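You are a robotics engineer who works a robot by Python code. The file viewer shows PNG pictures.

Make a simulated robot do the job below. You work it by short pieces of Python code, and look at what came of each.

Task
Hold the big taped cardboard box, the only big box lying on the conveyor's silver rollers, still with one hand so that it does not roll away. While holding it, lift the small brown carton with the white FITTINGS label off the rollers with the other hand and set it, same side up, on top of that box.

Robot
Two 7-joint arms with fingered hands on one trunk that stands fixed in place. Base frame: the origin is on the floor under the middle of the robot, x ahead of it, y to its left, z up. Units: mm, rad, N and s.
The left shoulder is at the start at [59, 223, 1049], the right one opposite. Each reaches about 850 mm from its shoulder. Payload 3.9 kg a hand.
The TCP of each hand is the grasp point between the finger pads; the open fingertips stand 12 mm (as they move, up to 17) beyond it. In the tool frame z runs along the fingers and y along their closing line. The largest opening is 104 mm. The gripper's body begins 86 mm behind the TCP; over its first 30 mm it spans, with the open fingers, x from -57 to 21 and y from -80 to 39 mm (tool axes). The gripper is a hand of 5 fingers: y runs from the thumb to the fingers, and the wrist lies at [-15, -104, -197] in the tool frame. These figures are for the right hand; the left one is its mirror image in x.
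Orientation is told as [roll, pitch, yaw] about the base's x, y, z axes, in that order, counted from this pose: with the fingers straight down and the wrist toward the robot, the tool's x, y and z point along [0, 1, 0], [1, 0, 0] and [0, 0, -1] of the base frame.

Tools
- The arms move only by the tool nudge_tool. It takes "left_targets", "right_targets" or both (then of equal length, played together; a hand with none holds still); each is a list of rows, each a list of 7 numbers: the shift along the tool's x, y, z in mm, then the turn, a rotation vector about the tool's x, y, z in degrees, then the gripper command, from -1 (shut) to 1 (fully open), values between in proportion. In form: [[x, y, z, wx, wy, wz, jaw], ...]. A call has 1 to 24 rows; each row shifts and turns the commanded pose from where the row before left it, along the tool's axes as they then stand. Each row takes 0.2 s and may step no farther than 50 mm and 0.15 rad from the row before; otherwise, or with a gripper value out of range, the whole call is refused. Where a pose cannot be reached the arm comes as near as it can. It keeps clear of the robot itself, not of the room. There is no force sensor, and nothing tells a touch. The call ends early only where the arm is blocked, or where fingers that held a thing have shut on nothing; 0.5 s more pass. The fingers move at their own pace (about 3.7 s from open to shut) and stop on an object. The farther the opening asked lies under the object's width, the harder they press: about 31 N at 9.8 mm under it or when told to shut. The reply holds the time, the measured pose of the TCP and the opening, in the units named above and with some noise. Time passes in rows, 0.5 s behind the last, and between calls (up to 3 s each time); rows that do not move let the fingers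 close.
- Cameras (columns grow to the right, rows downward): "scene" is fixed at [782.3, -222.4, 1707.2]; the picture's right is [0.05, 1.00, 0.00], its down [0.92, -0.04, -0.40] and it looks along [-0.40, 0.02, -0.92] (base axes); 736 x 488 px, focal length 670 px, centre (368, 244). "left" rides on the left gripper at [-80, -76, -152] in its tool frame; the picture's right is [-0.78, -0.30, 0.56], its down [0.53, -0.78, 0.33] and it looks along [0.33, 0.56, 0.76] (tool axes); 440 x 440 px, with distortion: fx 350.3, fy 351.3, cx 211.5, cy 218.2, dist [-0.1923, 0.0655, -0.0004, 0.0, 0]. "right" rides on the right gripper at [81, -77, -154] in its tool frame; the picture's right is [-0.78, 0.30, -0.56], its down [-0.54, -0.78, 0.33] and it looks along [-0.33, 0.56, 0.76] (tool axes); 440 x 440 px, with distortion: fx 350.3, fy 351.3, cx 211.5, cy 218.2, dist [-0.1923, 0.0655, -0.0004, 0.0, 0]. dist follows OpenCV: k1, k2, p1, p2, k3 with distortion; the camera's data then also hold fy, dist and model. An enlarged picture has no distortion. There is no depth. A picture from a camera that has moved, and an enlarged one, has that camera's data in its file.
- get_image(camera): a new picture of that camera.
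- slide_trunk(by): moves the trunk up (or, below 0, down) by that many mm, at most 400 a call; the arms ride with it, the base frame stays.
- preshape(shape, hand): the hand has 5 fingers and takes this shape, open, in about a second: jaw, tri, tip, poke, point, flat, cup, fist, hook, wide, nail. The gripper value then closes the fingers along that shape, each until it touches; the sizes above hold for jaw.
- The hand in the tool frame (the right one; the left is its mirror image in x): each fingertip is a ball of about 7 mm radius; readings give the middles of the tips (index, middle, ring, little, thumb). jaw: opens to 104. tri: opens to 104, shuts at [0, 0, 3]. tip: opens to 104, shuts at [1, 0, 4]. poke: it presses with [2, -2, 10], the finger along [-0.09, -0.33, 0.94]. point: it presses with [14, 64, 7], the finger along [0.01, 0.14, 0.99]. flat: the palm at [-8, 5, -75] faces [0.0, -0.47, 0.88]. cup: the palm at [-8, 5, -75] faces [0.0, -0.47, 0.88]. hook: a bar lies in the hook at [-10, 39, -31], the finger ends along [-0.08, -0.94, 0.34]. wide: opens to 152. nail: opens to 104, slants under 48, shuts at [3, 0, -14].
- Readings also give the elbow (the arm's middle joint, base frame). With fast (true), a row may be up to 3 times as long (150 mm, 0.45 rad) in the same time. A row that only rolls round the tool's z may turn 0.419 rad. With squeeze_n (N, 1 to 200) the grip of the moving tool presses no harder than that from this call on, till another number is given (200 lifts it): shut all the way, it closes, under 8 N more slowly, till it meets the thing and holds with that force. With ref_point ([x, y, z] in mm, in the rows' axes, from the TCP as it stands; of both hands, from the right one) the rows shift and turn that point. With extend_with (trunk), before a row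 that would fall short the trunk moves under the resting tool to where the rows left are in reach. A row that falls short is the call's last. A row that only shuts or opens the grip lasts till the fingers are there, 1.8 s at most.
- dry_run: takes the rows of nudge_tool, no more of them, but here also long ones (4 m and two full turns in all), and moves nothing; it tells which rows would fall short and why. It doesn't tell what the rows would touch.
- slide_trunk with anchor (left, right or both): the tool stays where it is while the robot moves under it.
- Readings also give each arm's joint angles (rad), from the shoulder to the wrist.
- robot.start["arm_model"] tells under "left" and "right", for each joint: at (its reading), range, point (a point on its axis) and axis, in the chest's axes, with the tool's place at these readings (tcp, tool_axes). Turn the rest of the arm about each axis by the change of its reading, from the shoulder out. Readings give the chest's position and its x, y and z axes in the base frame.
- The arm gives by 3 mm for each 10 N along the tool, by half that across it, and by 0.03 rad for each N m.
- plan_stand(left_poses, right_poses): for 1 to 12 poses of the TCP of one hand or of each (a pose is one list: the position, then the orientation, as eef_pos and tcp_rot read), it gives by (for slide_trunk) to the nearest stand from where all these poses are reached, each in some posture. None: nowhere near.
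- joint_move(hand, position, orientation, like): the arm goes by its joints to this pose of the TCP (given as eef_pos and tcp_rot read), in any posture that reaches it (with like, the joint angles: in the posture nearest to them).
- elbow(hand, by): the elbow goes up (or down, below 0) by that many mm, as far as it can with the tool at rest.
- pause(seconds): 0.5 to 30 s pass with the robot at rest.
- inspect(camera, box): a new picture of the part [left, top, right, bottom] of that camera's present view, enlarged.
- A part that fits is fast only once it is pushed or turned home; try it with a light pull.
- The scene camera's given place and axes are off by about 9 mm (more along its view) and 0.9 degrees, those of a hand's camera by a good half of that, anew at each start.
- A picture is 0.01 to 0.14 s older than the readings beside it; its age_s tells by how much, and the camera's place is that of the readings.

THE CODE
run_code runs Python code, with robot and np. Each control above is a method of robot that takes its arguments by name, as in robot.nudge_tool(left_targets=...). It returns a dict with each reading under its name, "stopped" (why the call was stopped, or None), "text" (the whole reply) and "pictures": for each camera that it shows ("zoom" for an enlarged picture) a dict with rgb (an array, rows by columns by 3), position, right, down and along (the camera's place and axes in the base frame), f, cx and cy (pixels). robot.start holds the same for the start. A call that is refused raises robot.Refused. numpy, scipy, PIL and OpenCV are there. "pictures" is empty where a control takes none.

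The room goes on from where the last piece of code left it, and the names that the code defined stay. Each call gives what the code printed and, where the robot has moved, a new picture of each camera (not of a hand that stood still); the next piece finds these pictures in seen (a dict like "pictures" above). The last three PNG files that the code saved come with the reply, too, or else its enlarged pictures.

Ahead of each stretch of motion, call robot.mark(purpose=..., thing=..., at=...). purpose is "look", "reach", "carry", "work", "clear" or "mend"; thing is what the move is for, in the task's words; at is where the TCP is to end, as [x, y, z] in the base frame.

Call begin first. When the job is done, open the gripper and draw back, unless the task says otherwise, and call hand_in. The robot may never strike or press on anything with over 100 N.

Request:
begin()

```text
The code runs in /workdir/runs/start0.
time: 0.0
left_eef_pos: [504.8, 59.9, 1013.7]
left_tcp_rot: [0.002, 0.001, 0.0]
left_width: 103.5
left_shape: jaw
left_fingertips: [[-6.2, 59.0, 3.1], [10.9, 59.5, 4.2], [28.3, 60.1, -0.3], [43.1, 57.2, -19.4], [0.2, -59.1, 2.5]]
left_joint angles: [1.84, 0.454, -1.148, 1.874, 1.138, -1.848, 1.253]
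left_elbow: [360.5, 352.0, 1085.8]
right_eef_pos: [405.2, -394.8, 1064.7]
right_tcp_rot: [0.003, 0.001, 0.001]
right_width: 103.7
right_shape: jaw
right_fingertips: [[5.7, 58.3, 3.4], [-11.2, 58.3, 4.0], [-28.6, 59.2, -0.2], [-42.6, 56.8, -19.7], [0.0, -59.1, 2.5]]
right_joint angles: [1.318, 1.246, -0.218, 2.011, 1.431, -1.962, 0.527]
right_elbow: [165.3, -533.1, 1021.6]
trunk travel left (down, up): [-173.0, 218.0]
chest position: [20.3, -1.3, 1054.6]
chest axes: [[0.9853, 0.0001, -0.1708], [0.0002, 1.0, 0.0014], [0.1708, -0.0015, 0.9853]]
at 0 s; pictures: scene, right, left
```

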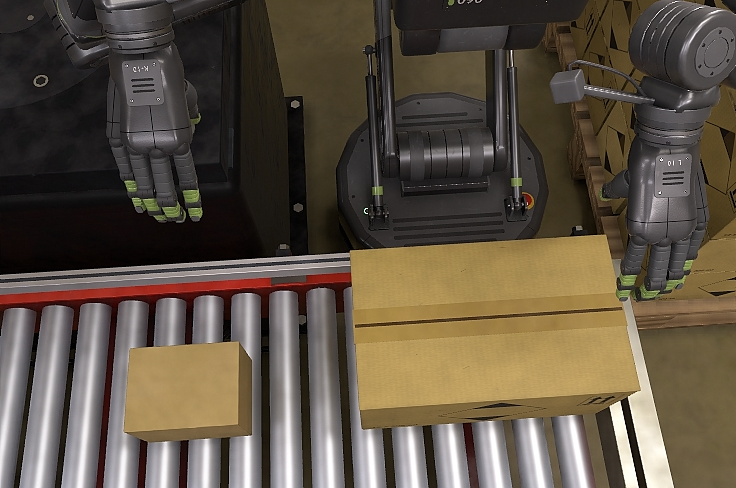

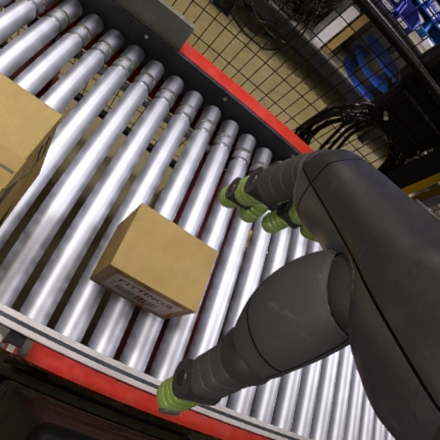

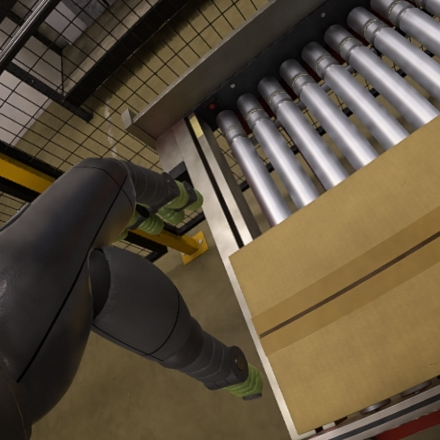

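```python
import json
from PIL import Image
S=robot.start
print(S.keys())
for c,p in S['pictures'].items():
    print(c,{k:(v if k!='rgb' else v.shape) for k,v in p.items()})
print(json.dumps(S['arm_model'],default=lambda o:np.array(o).tolist()))
for c,p in S['pictures'].items():
    im=Image.fromarray(p['rgb']); im=im.resize((im.width*2,im.height*2),Image.LANCZOS); im.save(f's_{c}.png')
```

```text
dict_keys(['stopped', 'text', 'time', 'left_eef_pos', 'left_tcp_rot', 'left_width', 'left_shape', 'left_fingertips', 'left_joint angles', 'left_elbow', 'right_eef_pos', 'right_tcp_rot', 'right_width', 'right_shape', 'right_fingertips', 'right_joint angles', 'right_elbow', 'trunk travel left (down, up)', 'chest position', 'chest axes', 'pictures', 'arm_model'])
scene {'position': array([ 782.3, -222.4, 1707.2]), 'right': array([0.048 , 0.9988, 0.    ]), 'down': array([ 0.9152, -0.0439, -0.4006]), 'along': array([-0.4001,  0.0192, -0.9163]), 'f': 670.4, 'cx': 368.0, 'cy': 244.0, 'age_s': 0.093, 'rgb': (488, 736, 3)}
right {'position': array([ 328.2, -313.1, 1218.7]), 'right': array([ 0.2973, -0.7768,  0.5552]), 'down': array([-0.7775, -0.5345, -0.3315]), 'along': array([ 0.5542, -0.3331, -0.7628]), 'f': 350.3, 'cx': 211.5, 'cy': 218.2, 'fy': 351.3, 'dist': array([-0.1923,  0.0655, -0.0004,  0.    ,  0.    ]), 'model': 'radial', 'age_s': 0.02, 'rgb': (440, 440, 3)}
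left {'position': array([ 428.9,  -20.3, 1166.9]), 'right': array([-0.2971, -0.7751, -0.5575]), 'down': array([-0.7767,  0.5358, -0.3311]), 'along': array([ 0.5554,  0.3347, -0.7612]), 'f': 350.3, 'cx': 211.5, 'cy': 218.2, 'fy': 351.3, 'dist': array([-0.1923,  0.0655, -0.0004,  0.    ,  0.    ]), 'model': 'radial', 'age_s': 0.031, 'rgb': (440, 440, 3)}
{"left": {"at": [1.84028, 0.45413, -1.14895, 1.87431, 1.13778, -1.84883, 1.25367], "range": [[-1.15192, 2.96706], [-0.40143, 2.56563], [-2.56563, 2.56563], [0.03491, 2.51327], [-2.86234, 2.86234], [-2.00713, 2.00713], [-3.00197, 3.00197]], "point": [[38.3, 155.1, 0.2], [38.3, 224.6, 0.1], [123.4, 267.7, 23.7], [327.5, 352.0, 88.8], [346.1, 267.1, 135.9], [347.0, 79.4, 219.8], [387.1, 79.3, 182.2]], "axis": [[-0.0002, -1.0, 0.0014], [-0.2678, 0.0014, 0.9635], [-0.8659, -0.4389, -0.24], [0.4173, -0.3693, -0.8304], [-0.0044, 0.9129, -0.4082], [-0.6498, -0.3128, -0.6927], [-0.7297, 0.0016, 0.6837]], "slides": [false, false, false, false, false, false, false], "tcp": [483.6, 64.0, 43.4], "tool_axes": [[0.0005, 1.0, -0.0018], [0.9852, -0.0002, 0.1713], [0.1713, -0.0019, -0.9852]]}, "right": {"at": [1.3179, 1.24669, -0.21869, 2.01062, 1.43047, -1.9614, 0.52796], "range": [[-1.15192, 2.96706], [-0.40143, 2.56563], [-2.56563, 2.56563], [0.03491, 2.51327], [-2.86234, 2.86234], [-2.00713, 2.00713], [-3.00197, 3.00197]], "point": [[38.2, -152.0, 0.6], [38.2, -221.5, 0.7], [68.4, -314.7, -6.9], [148.0, -530.7, -6.9], [183.3, -502.1, 80.8], [238.5, -406.0, 254.0], [278.7, -406.1, 216.4]], "axis": [[-0.0002, -1.0, 0.0014], [-0.2487, -0.0013, -0.9686], [0.3082, -0.9481, -0.0778], [-0.8425, -0.31, 0.4407], [0.2687, 0.4673, 0.8423], [0.3447, -0.8632, 0.3689], [0.7295, -0.0011, -0.684]], "slides": [false, false, false, false, false, false, false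], "tcp": [375.2, -391.3, 77.5], "tool_axes": [[-0.0001, 1.0, -0.0017], [0.9853, 0.0004, 0.1709], [0.1709, -0.0017, -0.9853]]}}
at 0 s; pictures: s_scene.png, s_right.png, s_left.png
```

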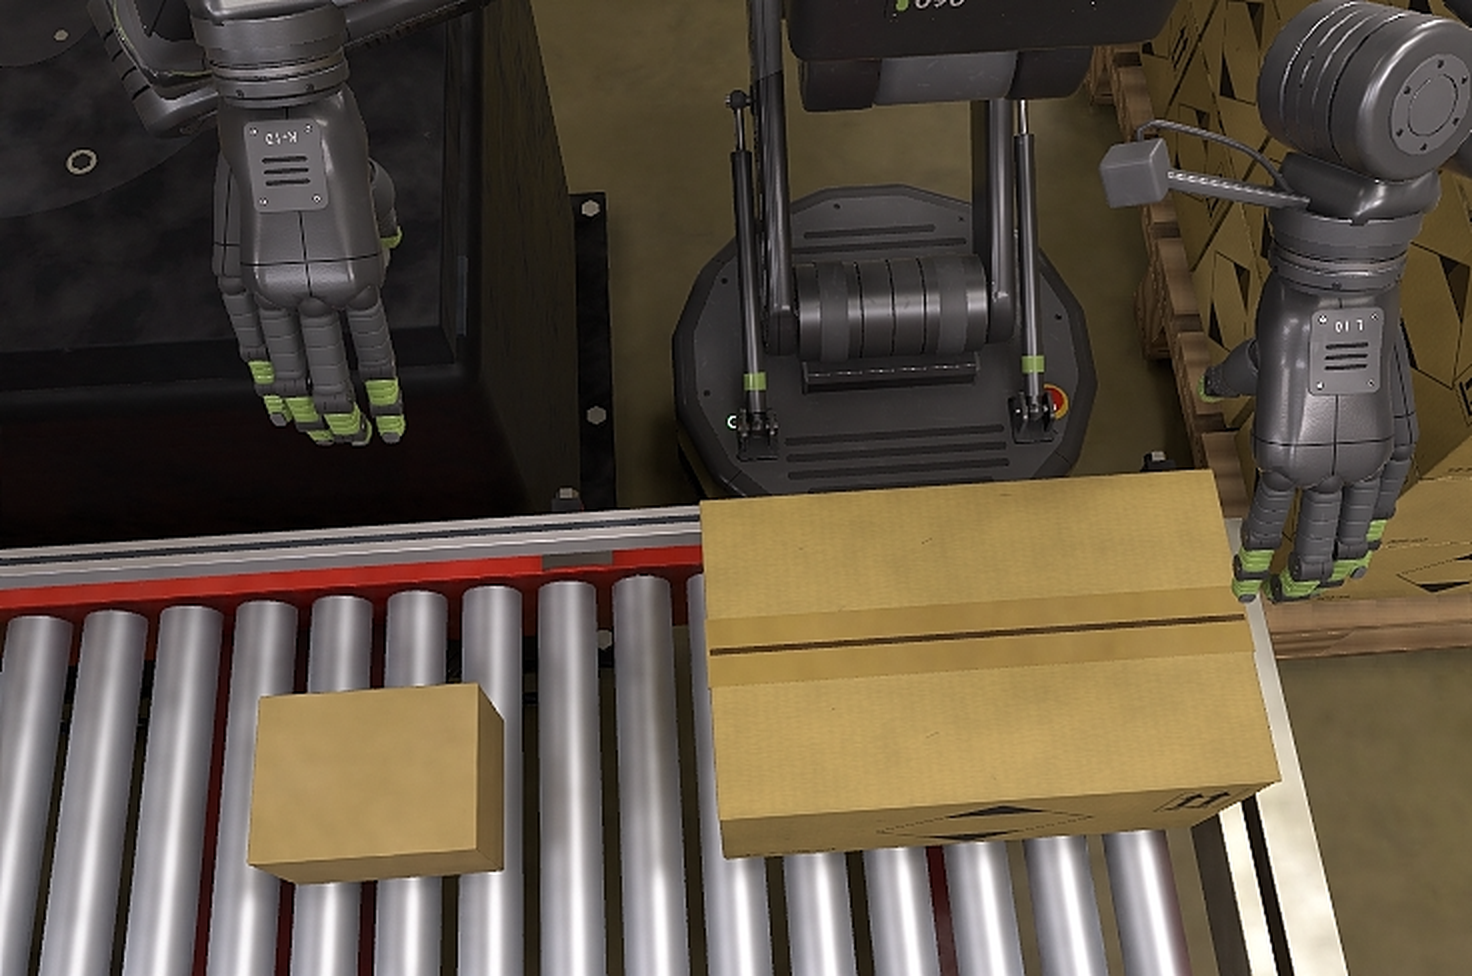

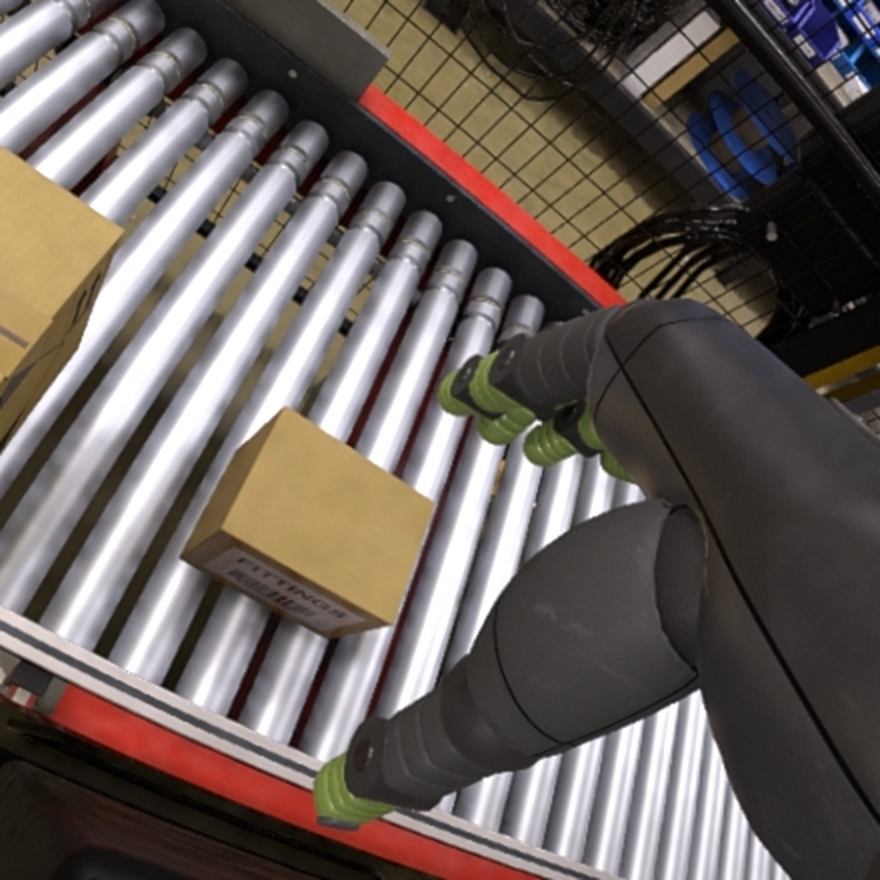

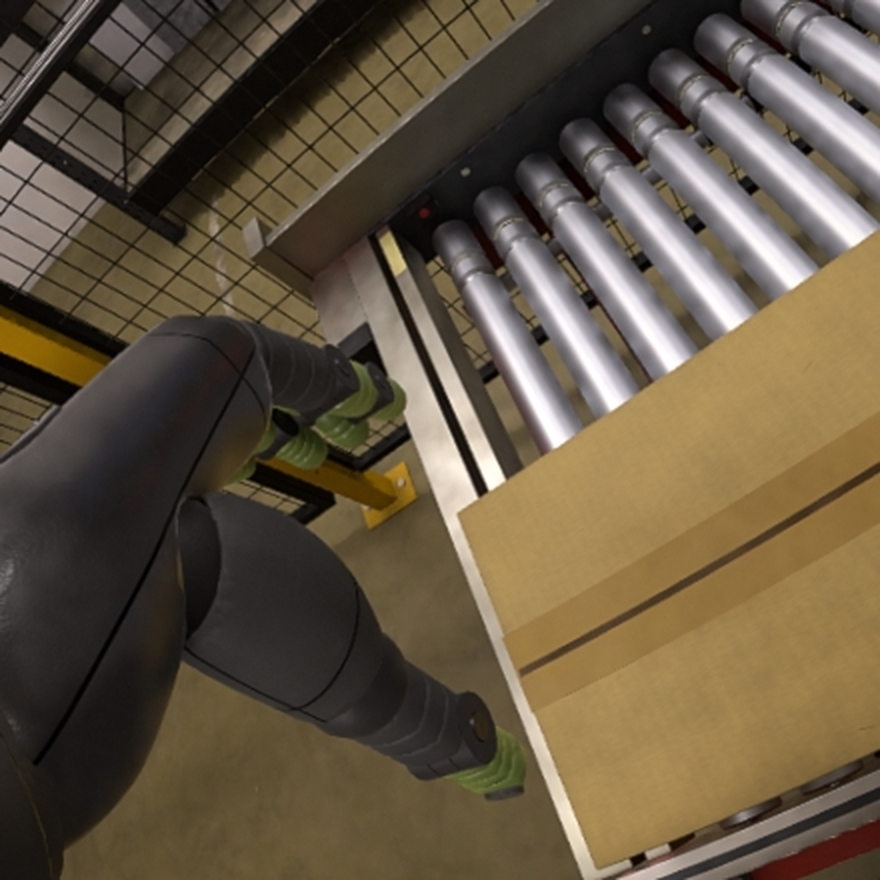

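```python
Z={}
Z['sc']=robot.inspect(camera='scene',box=[110,320,270,460])['pictures']['zoom']
Z['rc']=robot.inspect(camera='right',box=[75,185,235,345])['pictures']['zoom']
Z['sb']=robot.inspect(camera='scene',box=[335,215,665,445])['pictures']['zoom']
for k,p in Z.items():
    print(k,{kk:(v if kk!='rgb' else v.shape) for kk,v in p.items()})
    Image.fromarray(p['rgb']).save(f'z_{k}.png')
```

```text
sc {'position': array([ 782.3, -222.4, 1707.2]), 'right': array([0.048 , 0.9988, 0.    ]), 'down': array([ 0.9152, -0.0439, -0.4006]), 'along': array([-0.4001,  0.0192, -0.9163]), 'f': 2336.8, 'cx': 988.5, 'cy': -264.9, 'age_s': 0.093, 'rgb': (488, 736, 3)}
rc {'position': array([ 328.2, -313.1, 1218.7]), 'right': array([ 0.2973, -0.7768,  0.5552]), 'down': array([-0.7775, -0.5345, -0.3315]), 'along': array([ 0.5542, -0.3331, -0.7628]), 'f': 914.8, 'cx': 376.9, 'cy': 89.8, 'age_s': 0.02, 'rgb': (440, 440, 3)}
sb {'position': array([ 782.3, -222.4, 1707.2]), 'right': array([0.048 , 0.9988, 0.    ]), 'down': array([ 0.9152, -0.0439, -0.4006]), 'along': array([-0.4001,  0.0192, -0.9163]), 'f': 1422.4, 'cx': 87.9, 'cy': 61.5, 'age_s': 0.093, 'rgb': (488, 736, 3)}
at 0 s; pictures: z_sc.png, z_rc.png, z_sb.png
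```

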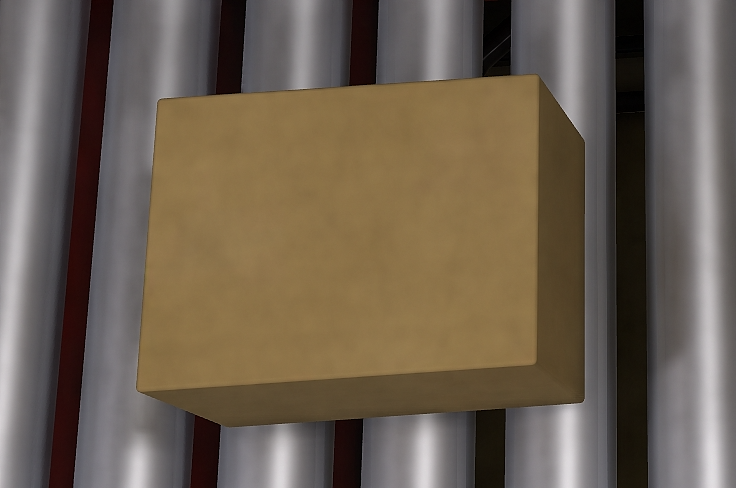

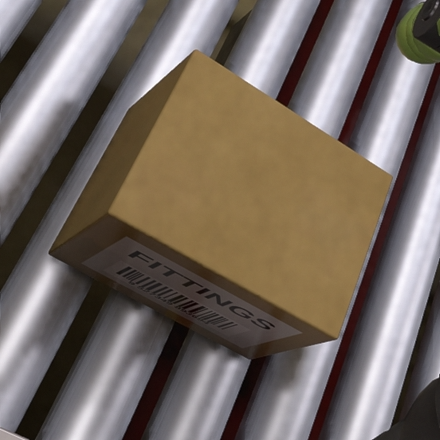

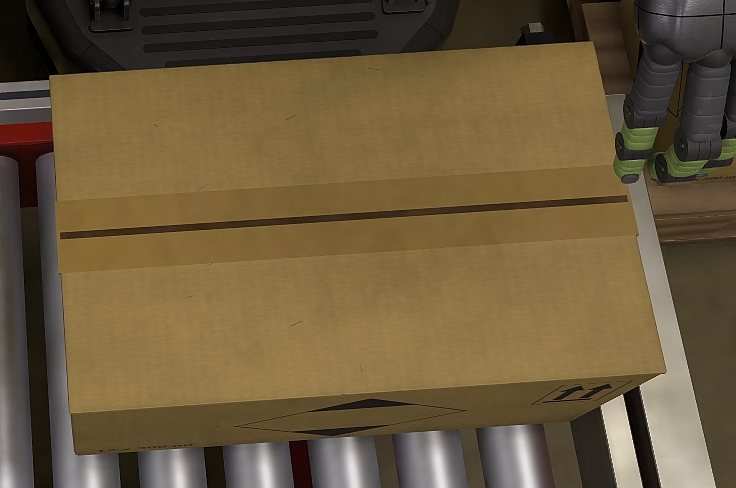

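```python
import cv2
from scipy.spatial.transform import Rotation as Rot
def ray(p,u,v):
    if 'dist' in p and p['dist'] is not None:
        K=np.array([[p['f'],0,p['cx']],[0,p.get('fy',p['f']),p['cy']],[0,0,1.]])
        xy=cv2.undistortPointsIter(np.array([[[u,v]]],float),K,np.array(p['dist'],float),None,None,(cv2.TERM_CRITERIA_COUNT|cv2.TERM_CRITERIA_EPS,100,1e-9))[0,0]
    else:
        xy=np.array([(u-p['cx'])/p['f'],(v-p['cy'])/p['f']])
    d=xy[0]*np.array(p['right'])+xy[1]*np.array(p['down'])+np.array(p['along'])
    return np.array(p['position'],float),d/np.linalg.norm(d)
def proj(p,X):
    X=np.atleast_2d(X)-np.array(p['position'])
    c=np.stack([X@p['right'],X@p['down'],X@p['along']],1)
    x=c[:,0]/c[:,2];y=c[:,1]/c[:,2]
    if 'dist' in p and p['dist'] is not None:
        k1,k2,p1,p2,k3=p['dist'];r2=x*x+y*y;f=1+k1*r2+k2*r2*r2+k3*r2**3
        x,y=x*f+2*p1*x*y+p2*(r2+2*x*x),y*f+p1*(r2+2*y*y)+2*p2*x*y
    return np.stack([p['cx']+p['f']*x,p['cy']+p.get('fy',p['f'])*y],1)
def tri(*rays):
    A=np.zeros((3,3));b=np.zeros(3)
    for o,d in rays:
        M=np.eye(3)-np.outer(d,d);A+=M;b+=M@o
    X=np.linalg.solve(A,b)
    return X,[round(float(np.linalg.norm(np.cross(X-o,d))),1) for o,d in rays]
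def onz(r,z):
    o,d=r;return o+d*(z-o[2])/d[2]
np.set_printoptions(precision=1,suppress=True)
P=S['pictures']
# carton: near-left(+y), far-left, far-right, near-right
sc={'nl':(539,74),'fl':(536,364),'fr':(136,390),'nr':(158,99),'nl_b':(585,141),'fl_b':(584,403)}
rc={'nl':(108,213),'fl':(196,49),'fr':(393,177),'nr':(339,338),'nl_b':(48,252),'fl_b':(130,107)}
for k in sc: print(k,tri(ray(Z['sc'],*sc[k]),ray(Z['rc'],*rc[k])))
sb={'nl':(591,42),'fl':(666,373),'fr':(70,413),'nr':(49,75),'fr_b':(75,455),'tl':(627,199),'tr':(61,236)}
print('fl',tri(ray(Z['sb'],*sb['fl']),ray(P['left'],458/2,514/2)))
print('nl',tri(ray(Z['sb'],*sb['nl']),ray(P['left'],596/2,870/2)))
print('tl',tri(ray(Z['sb'],*sb['tl']),ray(P['left'],521/2,672/2)))
print('fr',tri(ray(Z['sb'],*sb['fr']),ray(P['right'],124/2,231/2)))
print('fr_b',tri(ray(Z['sb'],*sb['fr_b']),ray(P['right'],80/2,343/2)))
```

```text
nl (array([ 507.3, -400.6,  738.5]), [0.1, 0.1])
fl (array([ 627.4, -400. ,  734.4]), [0.9, 0.9])
fr (array([ 629.6, -560.8,  731.4]), [0.7, 0.7])
nr (array([ 510.4, -560.6,  736.3]), [1.7, 1.7])
nl_b (array([ 508.3, -399.4,  624.2]), [0.2, 0.2])
fl_b (array([ 627.4, -398.9,  619.9]), [1.2, 1.2])
fl (array([623.1, 138.3, 816.5]), [7.3, 7.3])
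nl (array([415.6, 118.1, 859.9]), [6.1, 6.1])
tl (array([515. , 129.7, 833.9]), [7.2, 7.2])
fr (array([ 627.7, -228.5,  804.8]), [2.4, 2.4])
fr_b (array([ 628.1, -227.1,  628. ]), [2.6, 2.6])
at 0 s; pictures: none, as the robot has not moved
```

```python
Z['slh']=robot.inspect(camera='scene',box=[580,170,736,320])['pictures']['zoom']
Z['srh']=robot.inspect(camera='scene',box=[90,100,230,240])['pictures']['zoom']
Z['lb']=robot.inspect(camera='left',box=[200,200,440,440])['pictures']['zoom']
for k in ['slh','srh','lb']:
    p=Z[k]
    print(k,p['f'],p['cx'],p['cy'])
    im=Image.fromarray(p['rgb']); im.resize((im.width*2,im.height*2),Image.LANCZOS).save(f'z_{k}.png')
```

```text
slh 2181.0 -461.2 240.7
srh 2336.8 1093.0 501.9
lb 558.6 19.7 32.1
at 0 s; pictures: z_slh.png, z_srh.png, z_lb.png
```

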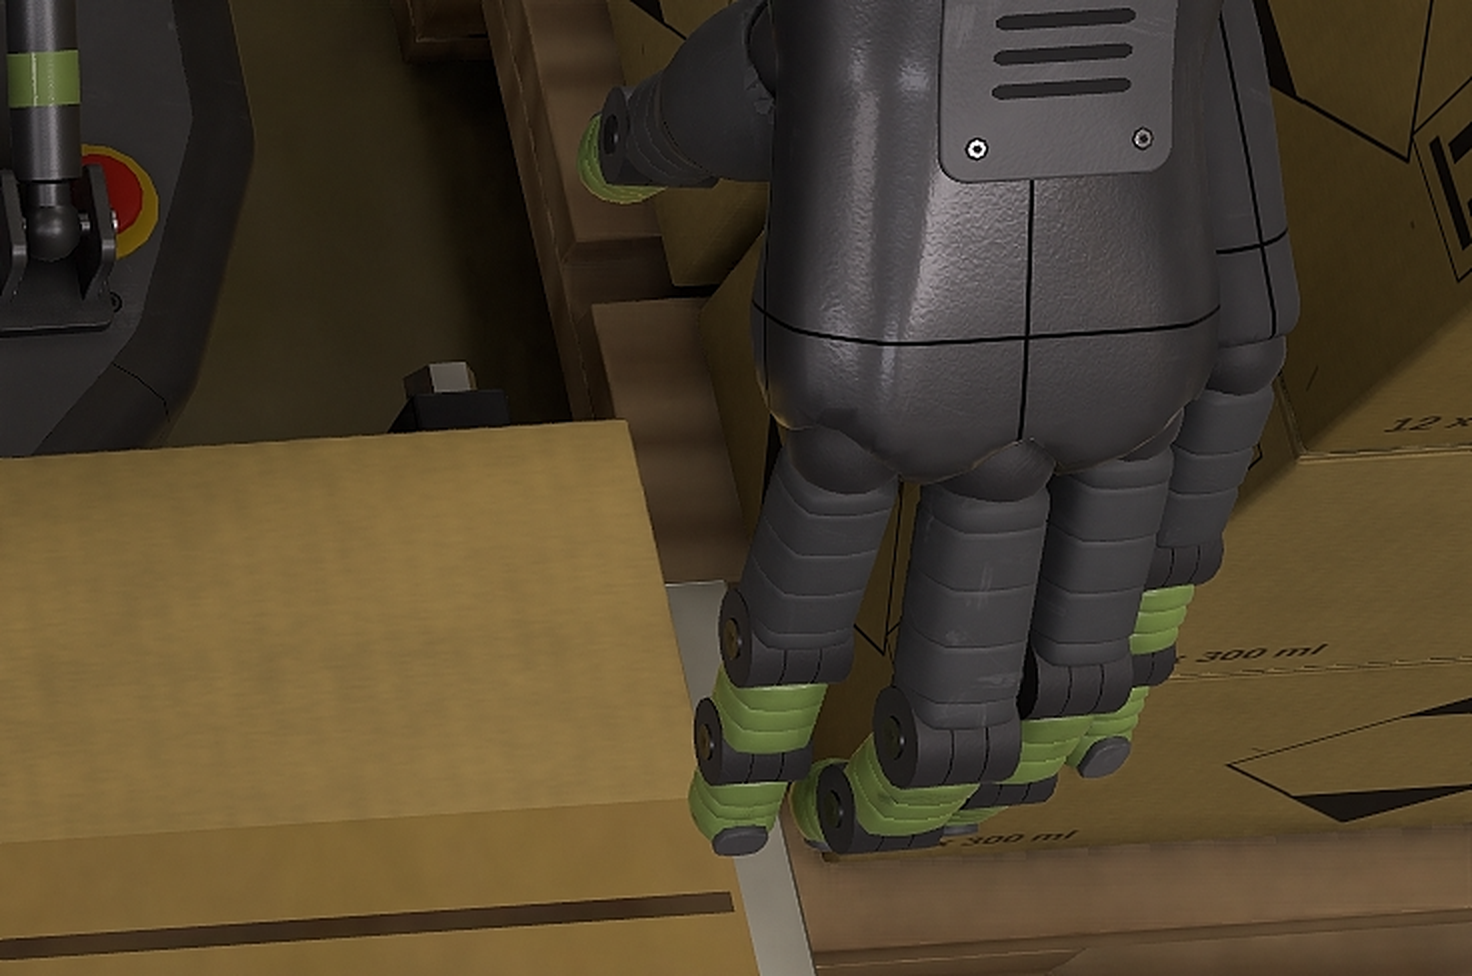

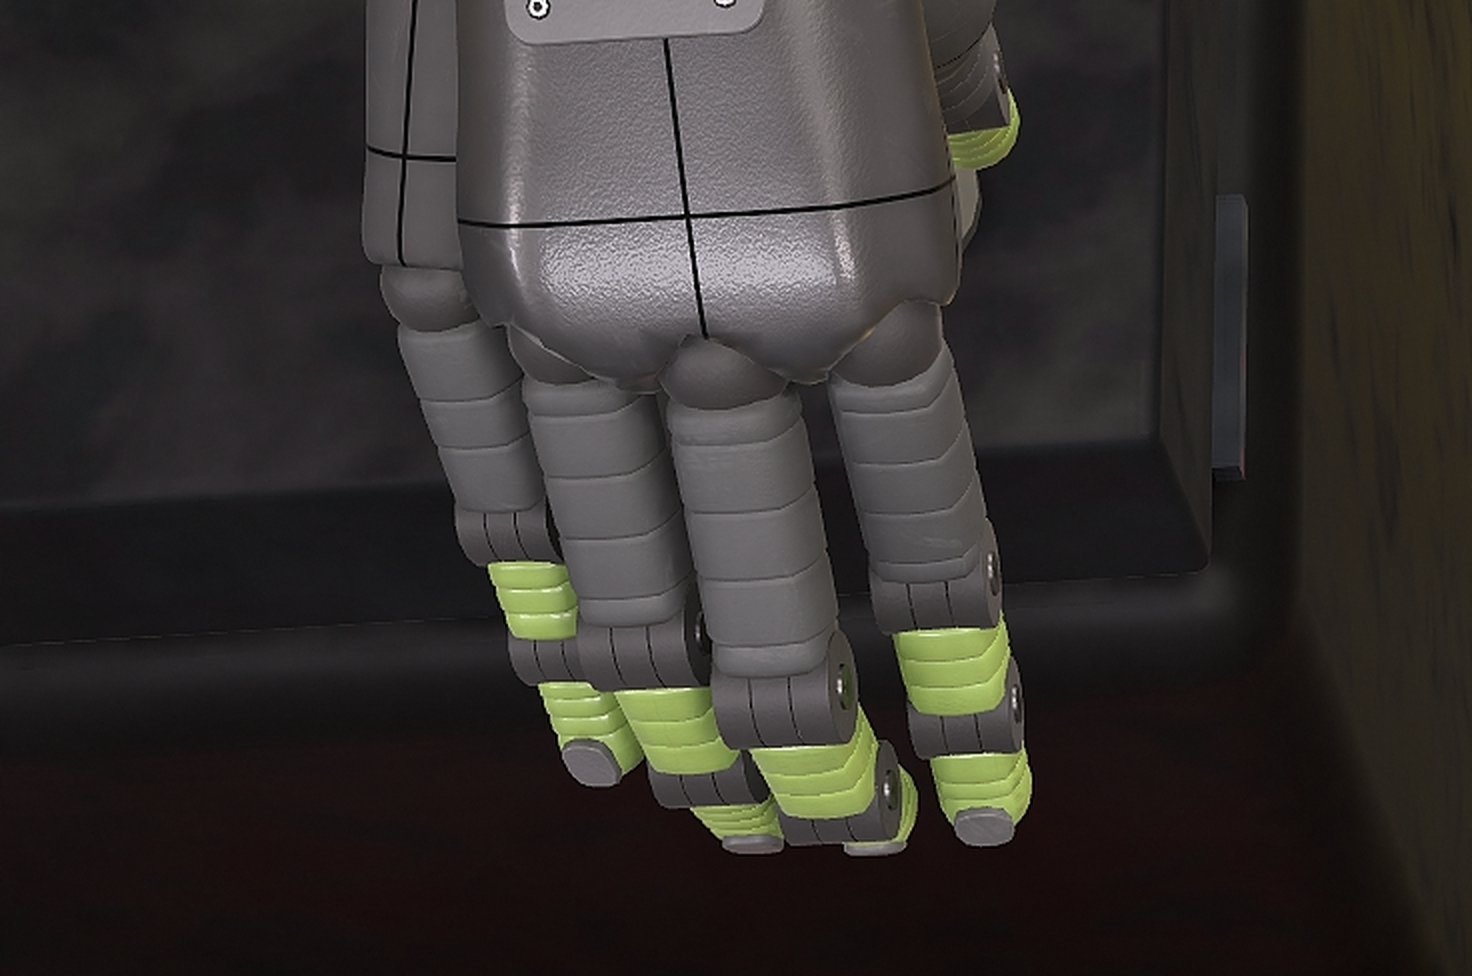

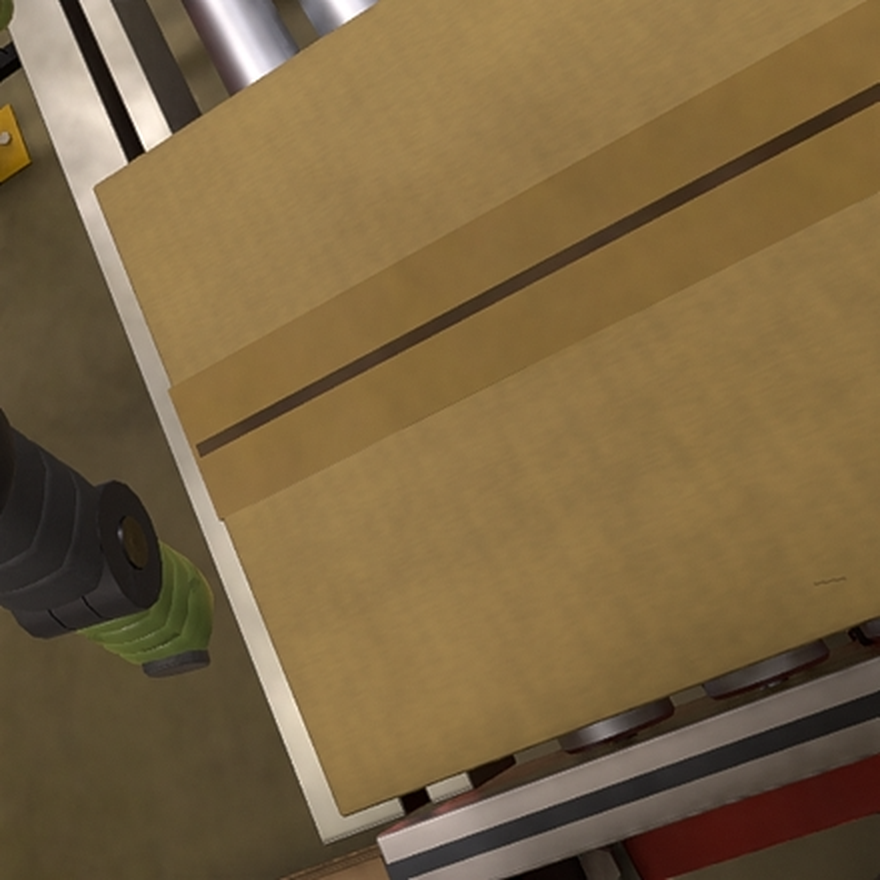

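```python
from scipy.optimize import least_squares
R0=np.array([[0,1,0],[1,0,0],[0,0,-1.]]).T
def Rof(rpy): return Rot.from_euler('xyz',rpy).as_matrix()@R0
def rpyof(R): return Rot.from_matrix(R@R0.T).as_euler('xyz')
def tips(r,h): return np.array(r[h+'_eef_pos'])+np.array(r[h+'_fingertips'])@Rof(r[h+'_tcp_rot']).T
print(proj(Z['slh'],tips(S,'left'))*2)
print(proj(Z['srh'],tips(S,'right'))*2)
print(proj(P['left'],tips(S,'left'))*2)
print(proj(P['right'],tips(S,'right'))*2)
Z['rb']=robot.inspect(camera='right',box=[0,60,160,240])['pictures']['zoom']
Z['rall']=robot.inspect(camera='right',box=[0,0,440,440])['pictures']['zoom']
Z['rn']=robot.inspect(camera='right',box=[0,260,180,440])['pictures']['zoom']
for k in ['rb','rall','rn']:
    p=Z[k]
    print(k,p['f'],p['cx'],p['cy'])
    im=Image.fromarray(p['rgb']); im.resize((im.width*2,im.height*2),Image.LANCZOS).save(f'z_{k}.png')
```

```text
[[ 660.4  881.1]
 [ 759.9  881.3]
 [ 873.6  871.4]
 [1003.6  813.1]
 [ 569.4  247.7]]
[[1000.1  836.1]
 [ 890.5  842.8]
 [ 768.4  841.5]
 [ 638.2  774.6]
 [1001.4  186.5]]
[[390.2 393.6]
 [351.5 423.3]
 [303.2 446. ]
 [230.5 458.5]
 [506.6 787.7]]
[[460.5 396.9]
 [498.8 426.6]
 [546.3 448.7]
 [618.1 458.4]
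 [346.3 784.6]]
rb 774.3 537.5 388.1
rall 304.7 210.7 217.7
rn 727.8 504.6 -87.1
at 0 s; pictures: z_rb.png, z_rall.png, z_rn.png
```

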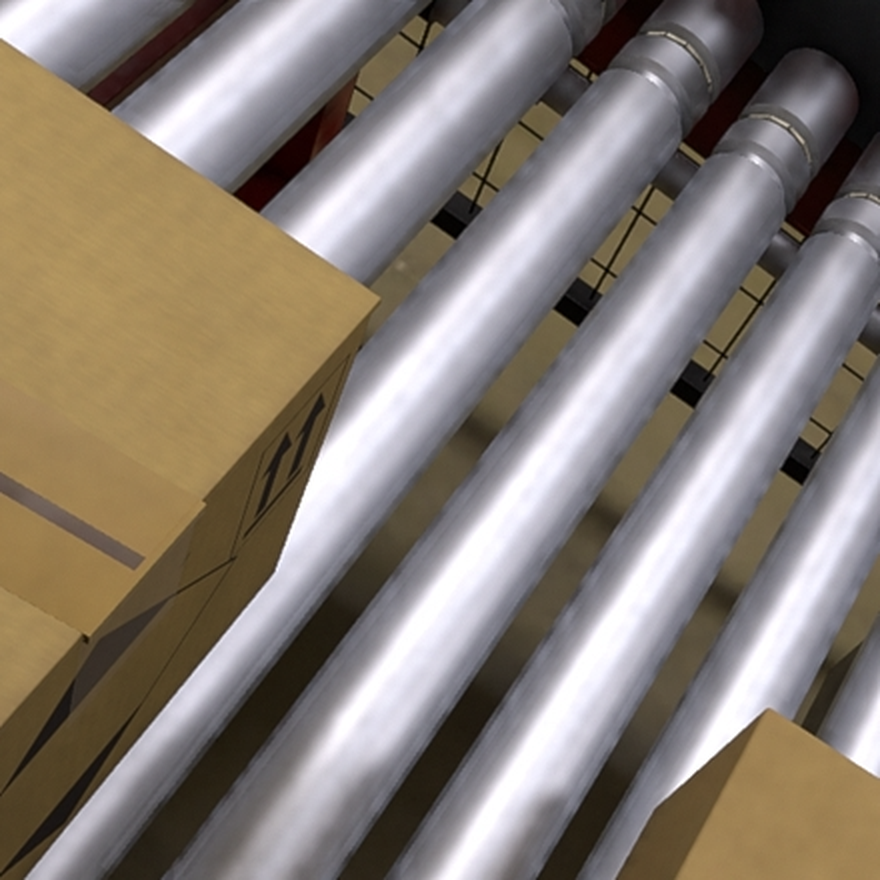

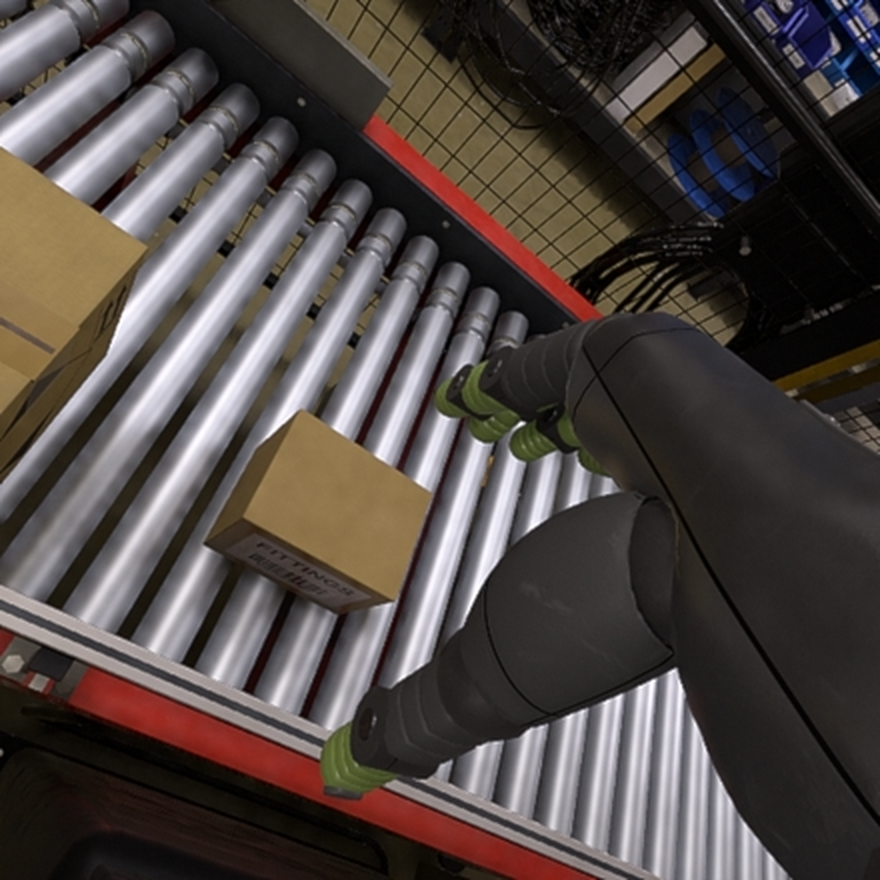

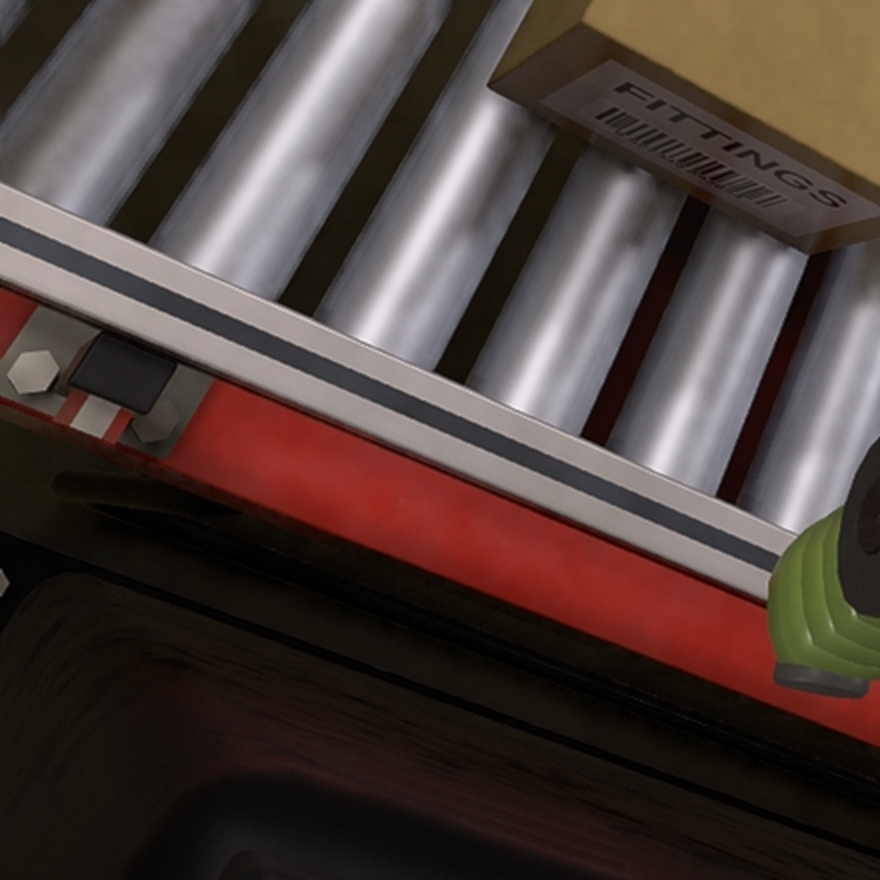

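```python
def adj(p,d):
    # d: shift (cam axes, mm), rotvec (cam axes, deg)
    B=np.stack([p['right'],p['down'],p['along']],1)
    B2=B@Rot.from_rotvec(np.radians(d[3:6])).as_matrix()
    q=dict(p);q['position']=np.array(p['position'])+B@d[:3];q['right'],q['down'],q['along']=B2.T
    return q
def corner(b,z0,key):
    cx,cy,yaw,lx,ly,h=b
    sx={'n':-1,'f':1,'t':0}[key[0]];sy={'l':1,'r':-1}[key[1]]
    v=np.array([sx*lx/2,sy*ly/2]);c,s=np.cos(np.radians(yaw)),np.sin(np.radians(yaw))
    return np.array([cx+c*v[0]-s*v[1],cy+s*v[0]+c*v[1],z0+(0 if key.endswith('_b') else h)])
obs=[] # (cam,pic,obj,key,uv,sigma)
for k,uv in dict(sc,fr_b=(226,427)).items(): obs.append(('scene',Z['sc'],'c',k,uv,2))
for k,uv in dict(rc,nr_b=(251,360)).items(): obs.append(('right',Z['rc'],'c',k,uv,1.3))
for k,uv in {'nl':(591,42),'fl':(666,373),'fr':(70,413),'nr':(49,75),'fr_b':(75,455),'fl_b':(573,420)}.items(): obs.append(('scene',Z['sb'],'b',k,uv,1.3))
for k,uv in {'fl':(93/2,188/2),'nl':(342/2,816/2)}.items(): obs.append(('left',Z['lb'],'b',k,uv,1))
for k,uv in {'fr':(381/2,297/2),'fr_b':(275/2,572/2)}.items(): obs.append(('right',Z['rb'],'b',k,uv,1))
# free points on box top
free={'tl':[('scene',Z['sb'],(627,199)),('left',Z['lb'],(198/2,451/2))],
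      'tr':[('scene',Z['sb'],(61,236)),('right',Z['rb'],(140/2,564/2))],
      'scr':[('scene',Z['sb'],(374,69)),('left',Z['lb'],(830/2,581/2))],
      'trf':[('scene',Z['sb'],(59,273)),('right',Z['rb'],(206/2,503/2))],
      'trn':[('scene',Z['sb'],(55,201)),('right',Z['rb'],(89/2,637/2))],
      'tlf':[('scene',Z['sb'],(638,235)),('left',Z['lb'],(167/2,389/2))]}
tl_,tr_=tips(S,'left'),tips(S,'right')
known=[('scene',Z['slh'],tl_[0],(735/2,815/2),4),('scene',Z['slh'],tl_[4],(622/2,168/2),5),('scene',Z['slh'],tl_[3],(1092/2,738/2),5),
       ('scene',Z['srh'],tr_[0],(985/2,798/2),4),('scene',Z['srh'],tr_[4],(975/2,130/2),5),('scene',Z['srh'],tr_[3],(600/2,738/2),5),
       ('left',P['left'],tl_[0],(385/2,398/2),3),('left',P['left'],tl_[4],(497/2,772/2),4),
       ('right',P['right'],tr_[0],(459/2,394/2),3),('right',P['right'],tr_[4],(343/2,797/2),4)]
ci={'scene':0,'left':6,'right':12}
def res(x):
    r=[]
    for c,i in ci.items():
        s=np.array([6,6,14,.55,.55,.55])*(1 if c=='scene' else 0.55)
        r+=list(x[i:i+6]/s)
    z0=x[18];cb=x[19:25];bb=x[25:31]
    for c,p,o,k,uv,s in obs:
        X=corner(cb if o=='c' else bb,z0,k)
        r+=list((proj(adj(p,x[ci[c]:ci[c]+6]),X)[0]-uv)/s)
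    for j,(k,l) in enumerate(free.items()):
        X=np.array([x[31+2*j],x[32+2*j],z0+bb[5]+0.7])
        for c,p,uv in l: r+=list((proj(adj(p,x[ci[c]:ci[c]+6]),X)[0]-uv)/1.2)
    for c,p,X,uv,s in known: r+=list((proj(adj(p,x[ci[c]:ci[c]+6]),X)[0]-uv)/s)
    return np.array(r)
x0=np.r_[np.zeros(18),625,568,-480,0,120,160,114,515,-45,0,220,360,180,[515,100]*len(free)]
sol=least_squares(res,x0);x=sol.x
sd=np.sqrt(np.diag(np.linalg.inv(sol.jac.T@sol.jac)))
np.set_printoptions(precision=2,suppress=True,linewidth=150)
print('cost',sol.cost,len(sol.fun))
for n,a,b in [('scene',0,6),('left',6,12),('right',12,18),('z0',18,19),('carton',19,25),('box',25,31)]: print(n,x[a:b],sd[a:b])
print(sol.fun)
```

```text
cost 12.4804647465791 110
scene [-2.37  1.75 21.57 -0.53 -0.07  0.85] [2.37 2.13 1.58 0.17 0.16 0.11]
left [  1.    -0.92 -13.79   0.05   0.08   0.18] [1.53 1.55 1.78 0.24 0.22 0.21]
right [-0.07 -0.9   2.2  -0.19  0.13  0.  ] [1.26 1.35 1.4  0.19 0.15 0.15]
z0 [614.81] [3.73]
carton [ 570.48 -482.88    0.16  118.39  158.85  116.78] [1.18 1.54 0.18 0.69 0.87 1.34]
box [518.4  -49.28   0.28 223.44 368.38 187.27] [0.93 0.95 0.14 1.01 1.4  1.94]
[-0.39  0.29  1.54 -0.97 -0.13  1.55  0.3  -0.28 -1.79  0.15  0.27  0.6  -0.02 -0.27  0.29 -0.64  0.44  0.    0.07  0.6  -0.13  0.2  -0.06  0.46
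  0.14  0.3   0.17 -0.48  0.18 -0.38  0.03 -0.44  0.48 -0.78 -0.17 -0.4   0.49 -0.29 -0.61  1.05  0.19  0.85 -0.32  0.57  0.08 -0.44  0.56 -0.28
 -0.11 -0.67 -0.16 -0.13  0.43  0.88 -0.32 -0.06 -0.17  0.48 -0.2  -0.67  0.21  0.32 -0.5   0.36  0.49 -0.38 -0.12 -0.09 -0.17 -0.06 -0.36 -0.14
 -0.11 -0.28 -0.34  0.5  -0.13  0.39  0.12  0.01  0.06  0.08 -0.12 -0.13 -0.01 -0.14  0.14 -0.06  0.15 -0.09 -0.19  0.27  0.65 -0.11 -0.35  0.39
 -0.37 -0.57 -0.19 -0.52  0.69 -0.31  0.5   0.26 -0.07 -0.84  0.07  0.5   0.16 -0.87]
at 0 s; pictures: none, as the robot has not moved
```

```python
cal={c:x[i:i+6].copy() for c,i in ci.items()}
xs=x.copy()
ps=adj(P['scene'],cal['scene'])
for u in [575,535,493,451,410,368]: print('roller',onz(ray(ps,u,450),595))
print('rail',onz(ray(ps,200,270),700))
def rows_from(p0,Ra,poses,jaw):
    rows=[];p=np.array(p0,float);R=Ra
    for i,(q,Rq) in enumerate(poses):
        d=R.T@(np.array(q)-p);w=np.degrees(Rot.from_matrix(R.T@Rq).as_rotvec())
        j=jaw[i] if np.ndim(jaw) else jaw
        rows.append([float(a) for a in (*d,*w,j)]);p=np.array(q,float);R=Rq
    return rows
def ease(n):
    t=np.arange(1,n+1)/n;return t*t*(3-2*t)
def line(p0,Ra,p1,Rb,n):
    w=Rot.from_matrix(Ra.T@Rb).as_rotvec()
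    return [(np.array(p0)+(np.array(p1)-np.array(p0))*s,Ra@Rot.from_rotvec(w*s).as_matrix()) for s in ease(n)]
cmd={h:(np.array(S[h+'_eef_pos']),Rof(S[h+'_tcp_rot'])) for h in ['left','right']}
RL=Rof([0,0,np.radians(-40)])
pl=line(*cmd['left'],[515,60,830],RL,9)
print(robot.dry_run(left_targets=rows_from(*cmd['left'],pl,1))['text'])
R00=Rof([0,0,0])
pr=[(np.array(p,float),R00) for p in [[570,-477,790],[570,-477,700],[570,-477,930],[518,-110,930],[518,-110,885],[518,-110,980]]]
print(robot.dry_run(right_targets=rows_from(*cmd['right'],pr,1))['text'])
print(robot.plan_stand(left_poses=[[515,60,808,0,0,-0.7]],right_poses=[[570,-477,700,0,0,0],[570,-477,930,0,0,0],[518,-110,930,0,0,0],[518,-110,885,0,0,0],[518,-110,980,0,0,0]])['text'])
```

```text
roller [680.25  97.61 595.  ]
roller [676.39  35.36 595.  ]
roller [672.34 -30.06 595.  ]
roller [668.28 -95.53 595.  ]
roller [ 664.32 -159.5   595.  ]
roller [ 660.25 -225.08  595.  ]
rail [ 382.63 -472.76  700.  ]
every row is in reach
left fingertips at the last pose, as now bent (base frame): [[556.0, 20.0, 828.0], [568.0, 32.0, 827.0], [580.0, 45.0, 831.0], [587.0, 58.0, 850.0], [471.0, 100.0, 829.0]]
every row is in reach
right fingertips at the last pose, as now bent (base frame): [[575.0, -103.0, 978.0], [576.0, -120.0, 977.0], [576.0, -137.0, 981.0], [574.0, -152.0, 1000.0], [458.0, -109.0, 979.0]]
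by: 0.0
at 0 s; pictures: scene
```

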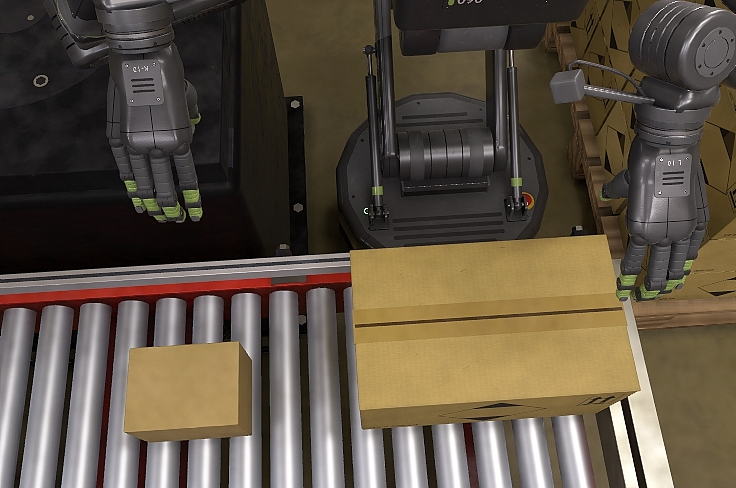

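```python
def show(r):
    print('stopped',r['stopped'],'t',r['time'])
    for h in ['left','right']:
        print(h,r[h+'_eef_pos'],r[h+'_tcp_rot'],'w',r[h+'_width'],'cmd',cmd[h][0],'q',r[h+'_joint angles'],'elbow',r[h+'_elbow'])
        print('   tips',r[h+'_fingertips'])
    print('chest',r['chest position'])
def go(h,poses,jaw,**kw):
    rows=rows_from(*cmd[h],poses,jaw)
    r=robot.nudge_tool(**{h+'_targets':rows},**kw)
    cmd[h]=(np.array(poses[-1][0],float),poses[-1][1])
    show(r);return r
RL=Rof([0,0,np.radians(-35)])
robot.mark(purpose='reach',thing='big taped cardboard box',at=[512,65,808])
r1=go('left',line(*cmd['left'],[512,65,828],RL,8),1)
```

```text
stopped stopped in row 8 (left hand): the arm was blocked; the commanded pose is now the measured one t 1.9
left [509.5, 62.3, 870.8] [0.001, 0.002, -0.48] w 103.4 cmd [512.  65. 828.] q [1.55, 0.658, -1.267, 2.009, 1.031, -1.358, 0.833] elbow [326.8, 409.0, 1000.1]
   tips [[-6.2, 59.0, 3.1], [10.9, 59.5, 4.2], [28.3, 60.1, -0.3], [43.1, 57.2, -19.4], [0.2, -59.1, 2.5]]
right [407.2, -394.2, 1063.5] [0.003, 0.001, 0.003] w 103.7 cmd [ 405.2 -394.8 1064.7] q [1.323, 1.25, -0.213, 2.019, 1.44, -1.967, 0.534] elbow [165.3, -533.1, 1021.6]
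   tips [[5.7, 58.3, 3.4], [-11.2, 58.3, 4.0], [-28.6, 59.2, -0.2], [-42.6, 56.8, -19.7], [0.0, -59.1, 2.5]]
chest [25.4, -1.2, 1054.7]
at 2 s; pictures: scene, left
```

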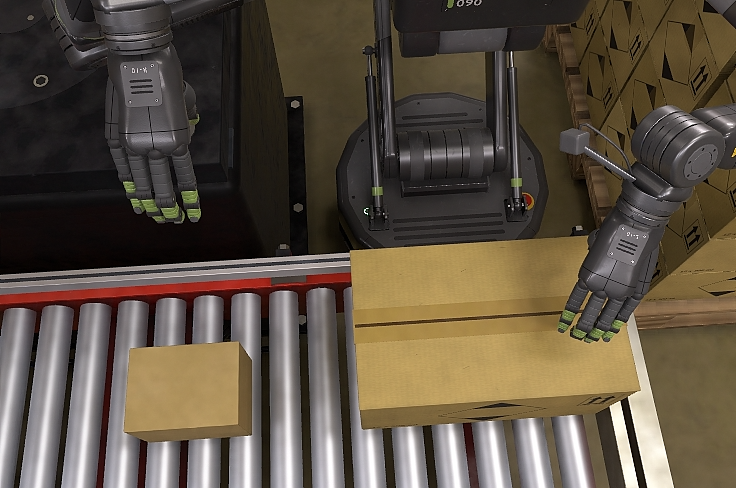

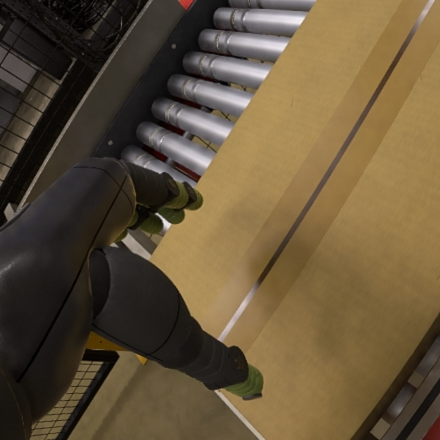

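```python
print(r1['text'])
cmd['left']=(np.array(r1['left_eef_pos']),Rof(r1['left_tcp_rot']))
P1=dict(seen)
from PIL import ImageDraw
def overlay(p,c,name,boxes,scale=2,pts=None):
    q=adj(p,cal[c]);im=Image.fromarray(p['rgb']);im=im.resize((im.width*scale,im.height*scale),Image.LANCZOS);d=ImageDraw.Draw(im)
    for b,z0 in boxes:
        ks=['nl','fl','fr','nr']
        E=[(ks[i],ks[(i+1)%4]) for i in range(4)]+[(k,k+'_b') for k in ks]
        for a,e in E:
            X=np.linspace(corner(b,z0,a),corner(b,z0,e),40)
            V=X-q['position'];ok=(V@q['along'])/np.linalg.norm(V,axis=1)>0.68
            for u in (proj(q,X)*scale)[ok]: d.ellipse([u[0]-1,u[1]-1,u[0]+1,u[1]+1],fill=(0,255,255))
    if pts is not None:
        for u in proj(q,pts)*scale: d.ellipse([u[0]-3,u[1]-3,u[0]+3,u[1]+3],fill=(255,0,0))
    im.save(name)
overlay(P1['left'],'left','o_l.png',[(xs[25:31],xs[18])],pts=tips(r1,'left'))
overlay(P1['scene'],'scene','o_s.png',[(xs[25:31],xs[18]),(xs[19:25],xs[18])],pts=np.r_[tips(r1,'left'),tips(r1,'right')])
print({k:v for k,v in P1['left'].items() if k!='rgb'})
```

```text
time: 1.9
left_eef_pos: [509.5, 62.3, 870.8]
left_tcp_rot: [0.001, 0.002, -0.48]
left_width: 103.4
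left_shape: jaw
left_fingertips: [[-6.2, 59.0, 3.1], [10.9, 59.5, 4.2], [28.3, 60.1, -0.3], [43.1, 57.2, -19.4], [0.2, -59.1, 2.5]]
left_joint angles: [1.55, 0.658, -1.267, 2.009, 1.031, -1.358, 0.833]
left_elbow: [326.8, 409.0, 1000.1]
right_eef_pos: [407.2, -394.2, 1063.5]
right_tcp_rot: [0.003, 0.001, 0.003]
right_width: 103.7
right_shape: jaw
right_fingertips: [[5.7, 58.3, 3.4], [-11.2, 58.3, 4.0], [-28.6, 59.2, -0.2], [-42.6, 56.8, -19.7], [0.0, -59.1, 2.5]]
right_joint angles: [1.323, 1.25, -0.213, 2.019, 1.44, -1.967, 0.534]
right_elbow: [165.3, -533.1, 1021.6]
left joints allow a turn about the tool's z of: [3.316, -2.443]
trunk travel left (down, up): [-173.0, 219.0]
chest position: [25.4, -1.2, 1054.7]
chest axes: [[0.9844, 0.0006, -0.1758], [0.0, 1.0, 0.0032], [0.1758, -0.0032, 0.9844]]
stopped in row 8 (left hand): the arm was blocked; the commanded pose is now the measured one
{'position': array([ 403. ,   26.4, 1022.9]), 'right': array([-0.62, -0.55, -0.56]), 'down': array([-0.44,  0.83, -0.33]), 'along': array([ 0.65,  0.04, -0.76]), 'f': 350.3, 'cx': 211.5, 'cy': 218.2, 'fy': 351.3, 'dist': array([-0.19,  0.07, -0.  ,  0.  ,  0.  ]), 'model': 'radial', 'age_s': 0.035}
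at 2 s; pictures: o_l.png, o_s.png
```

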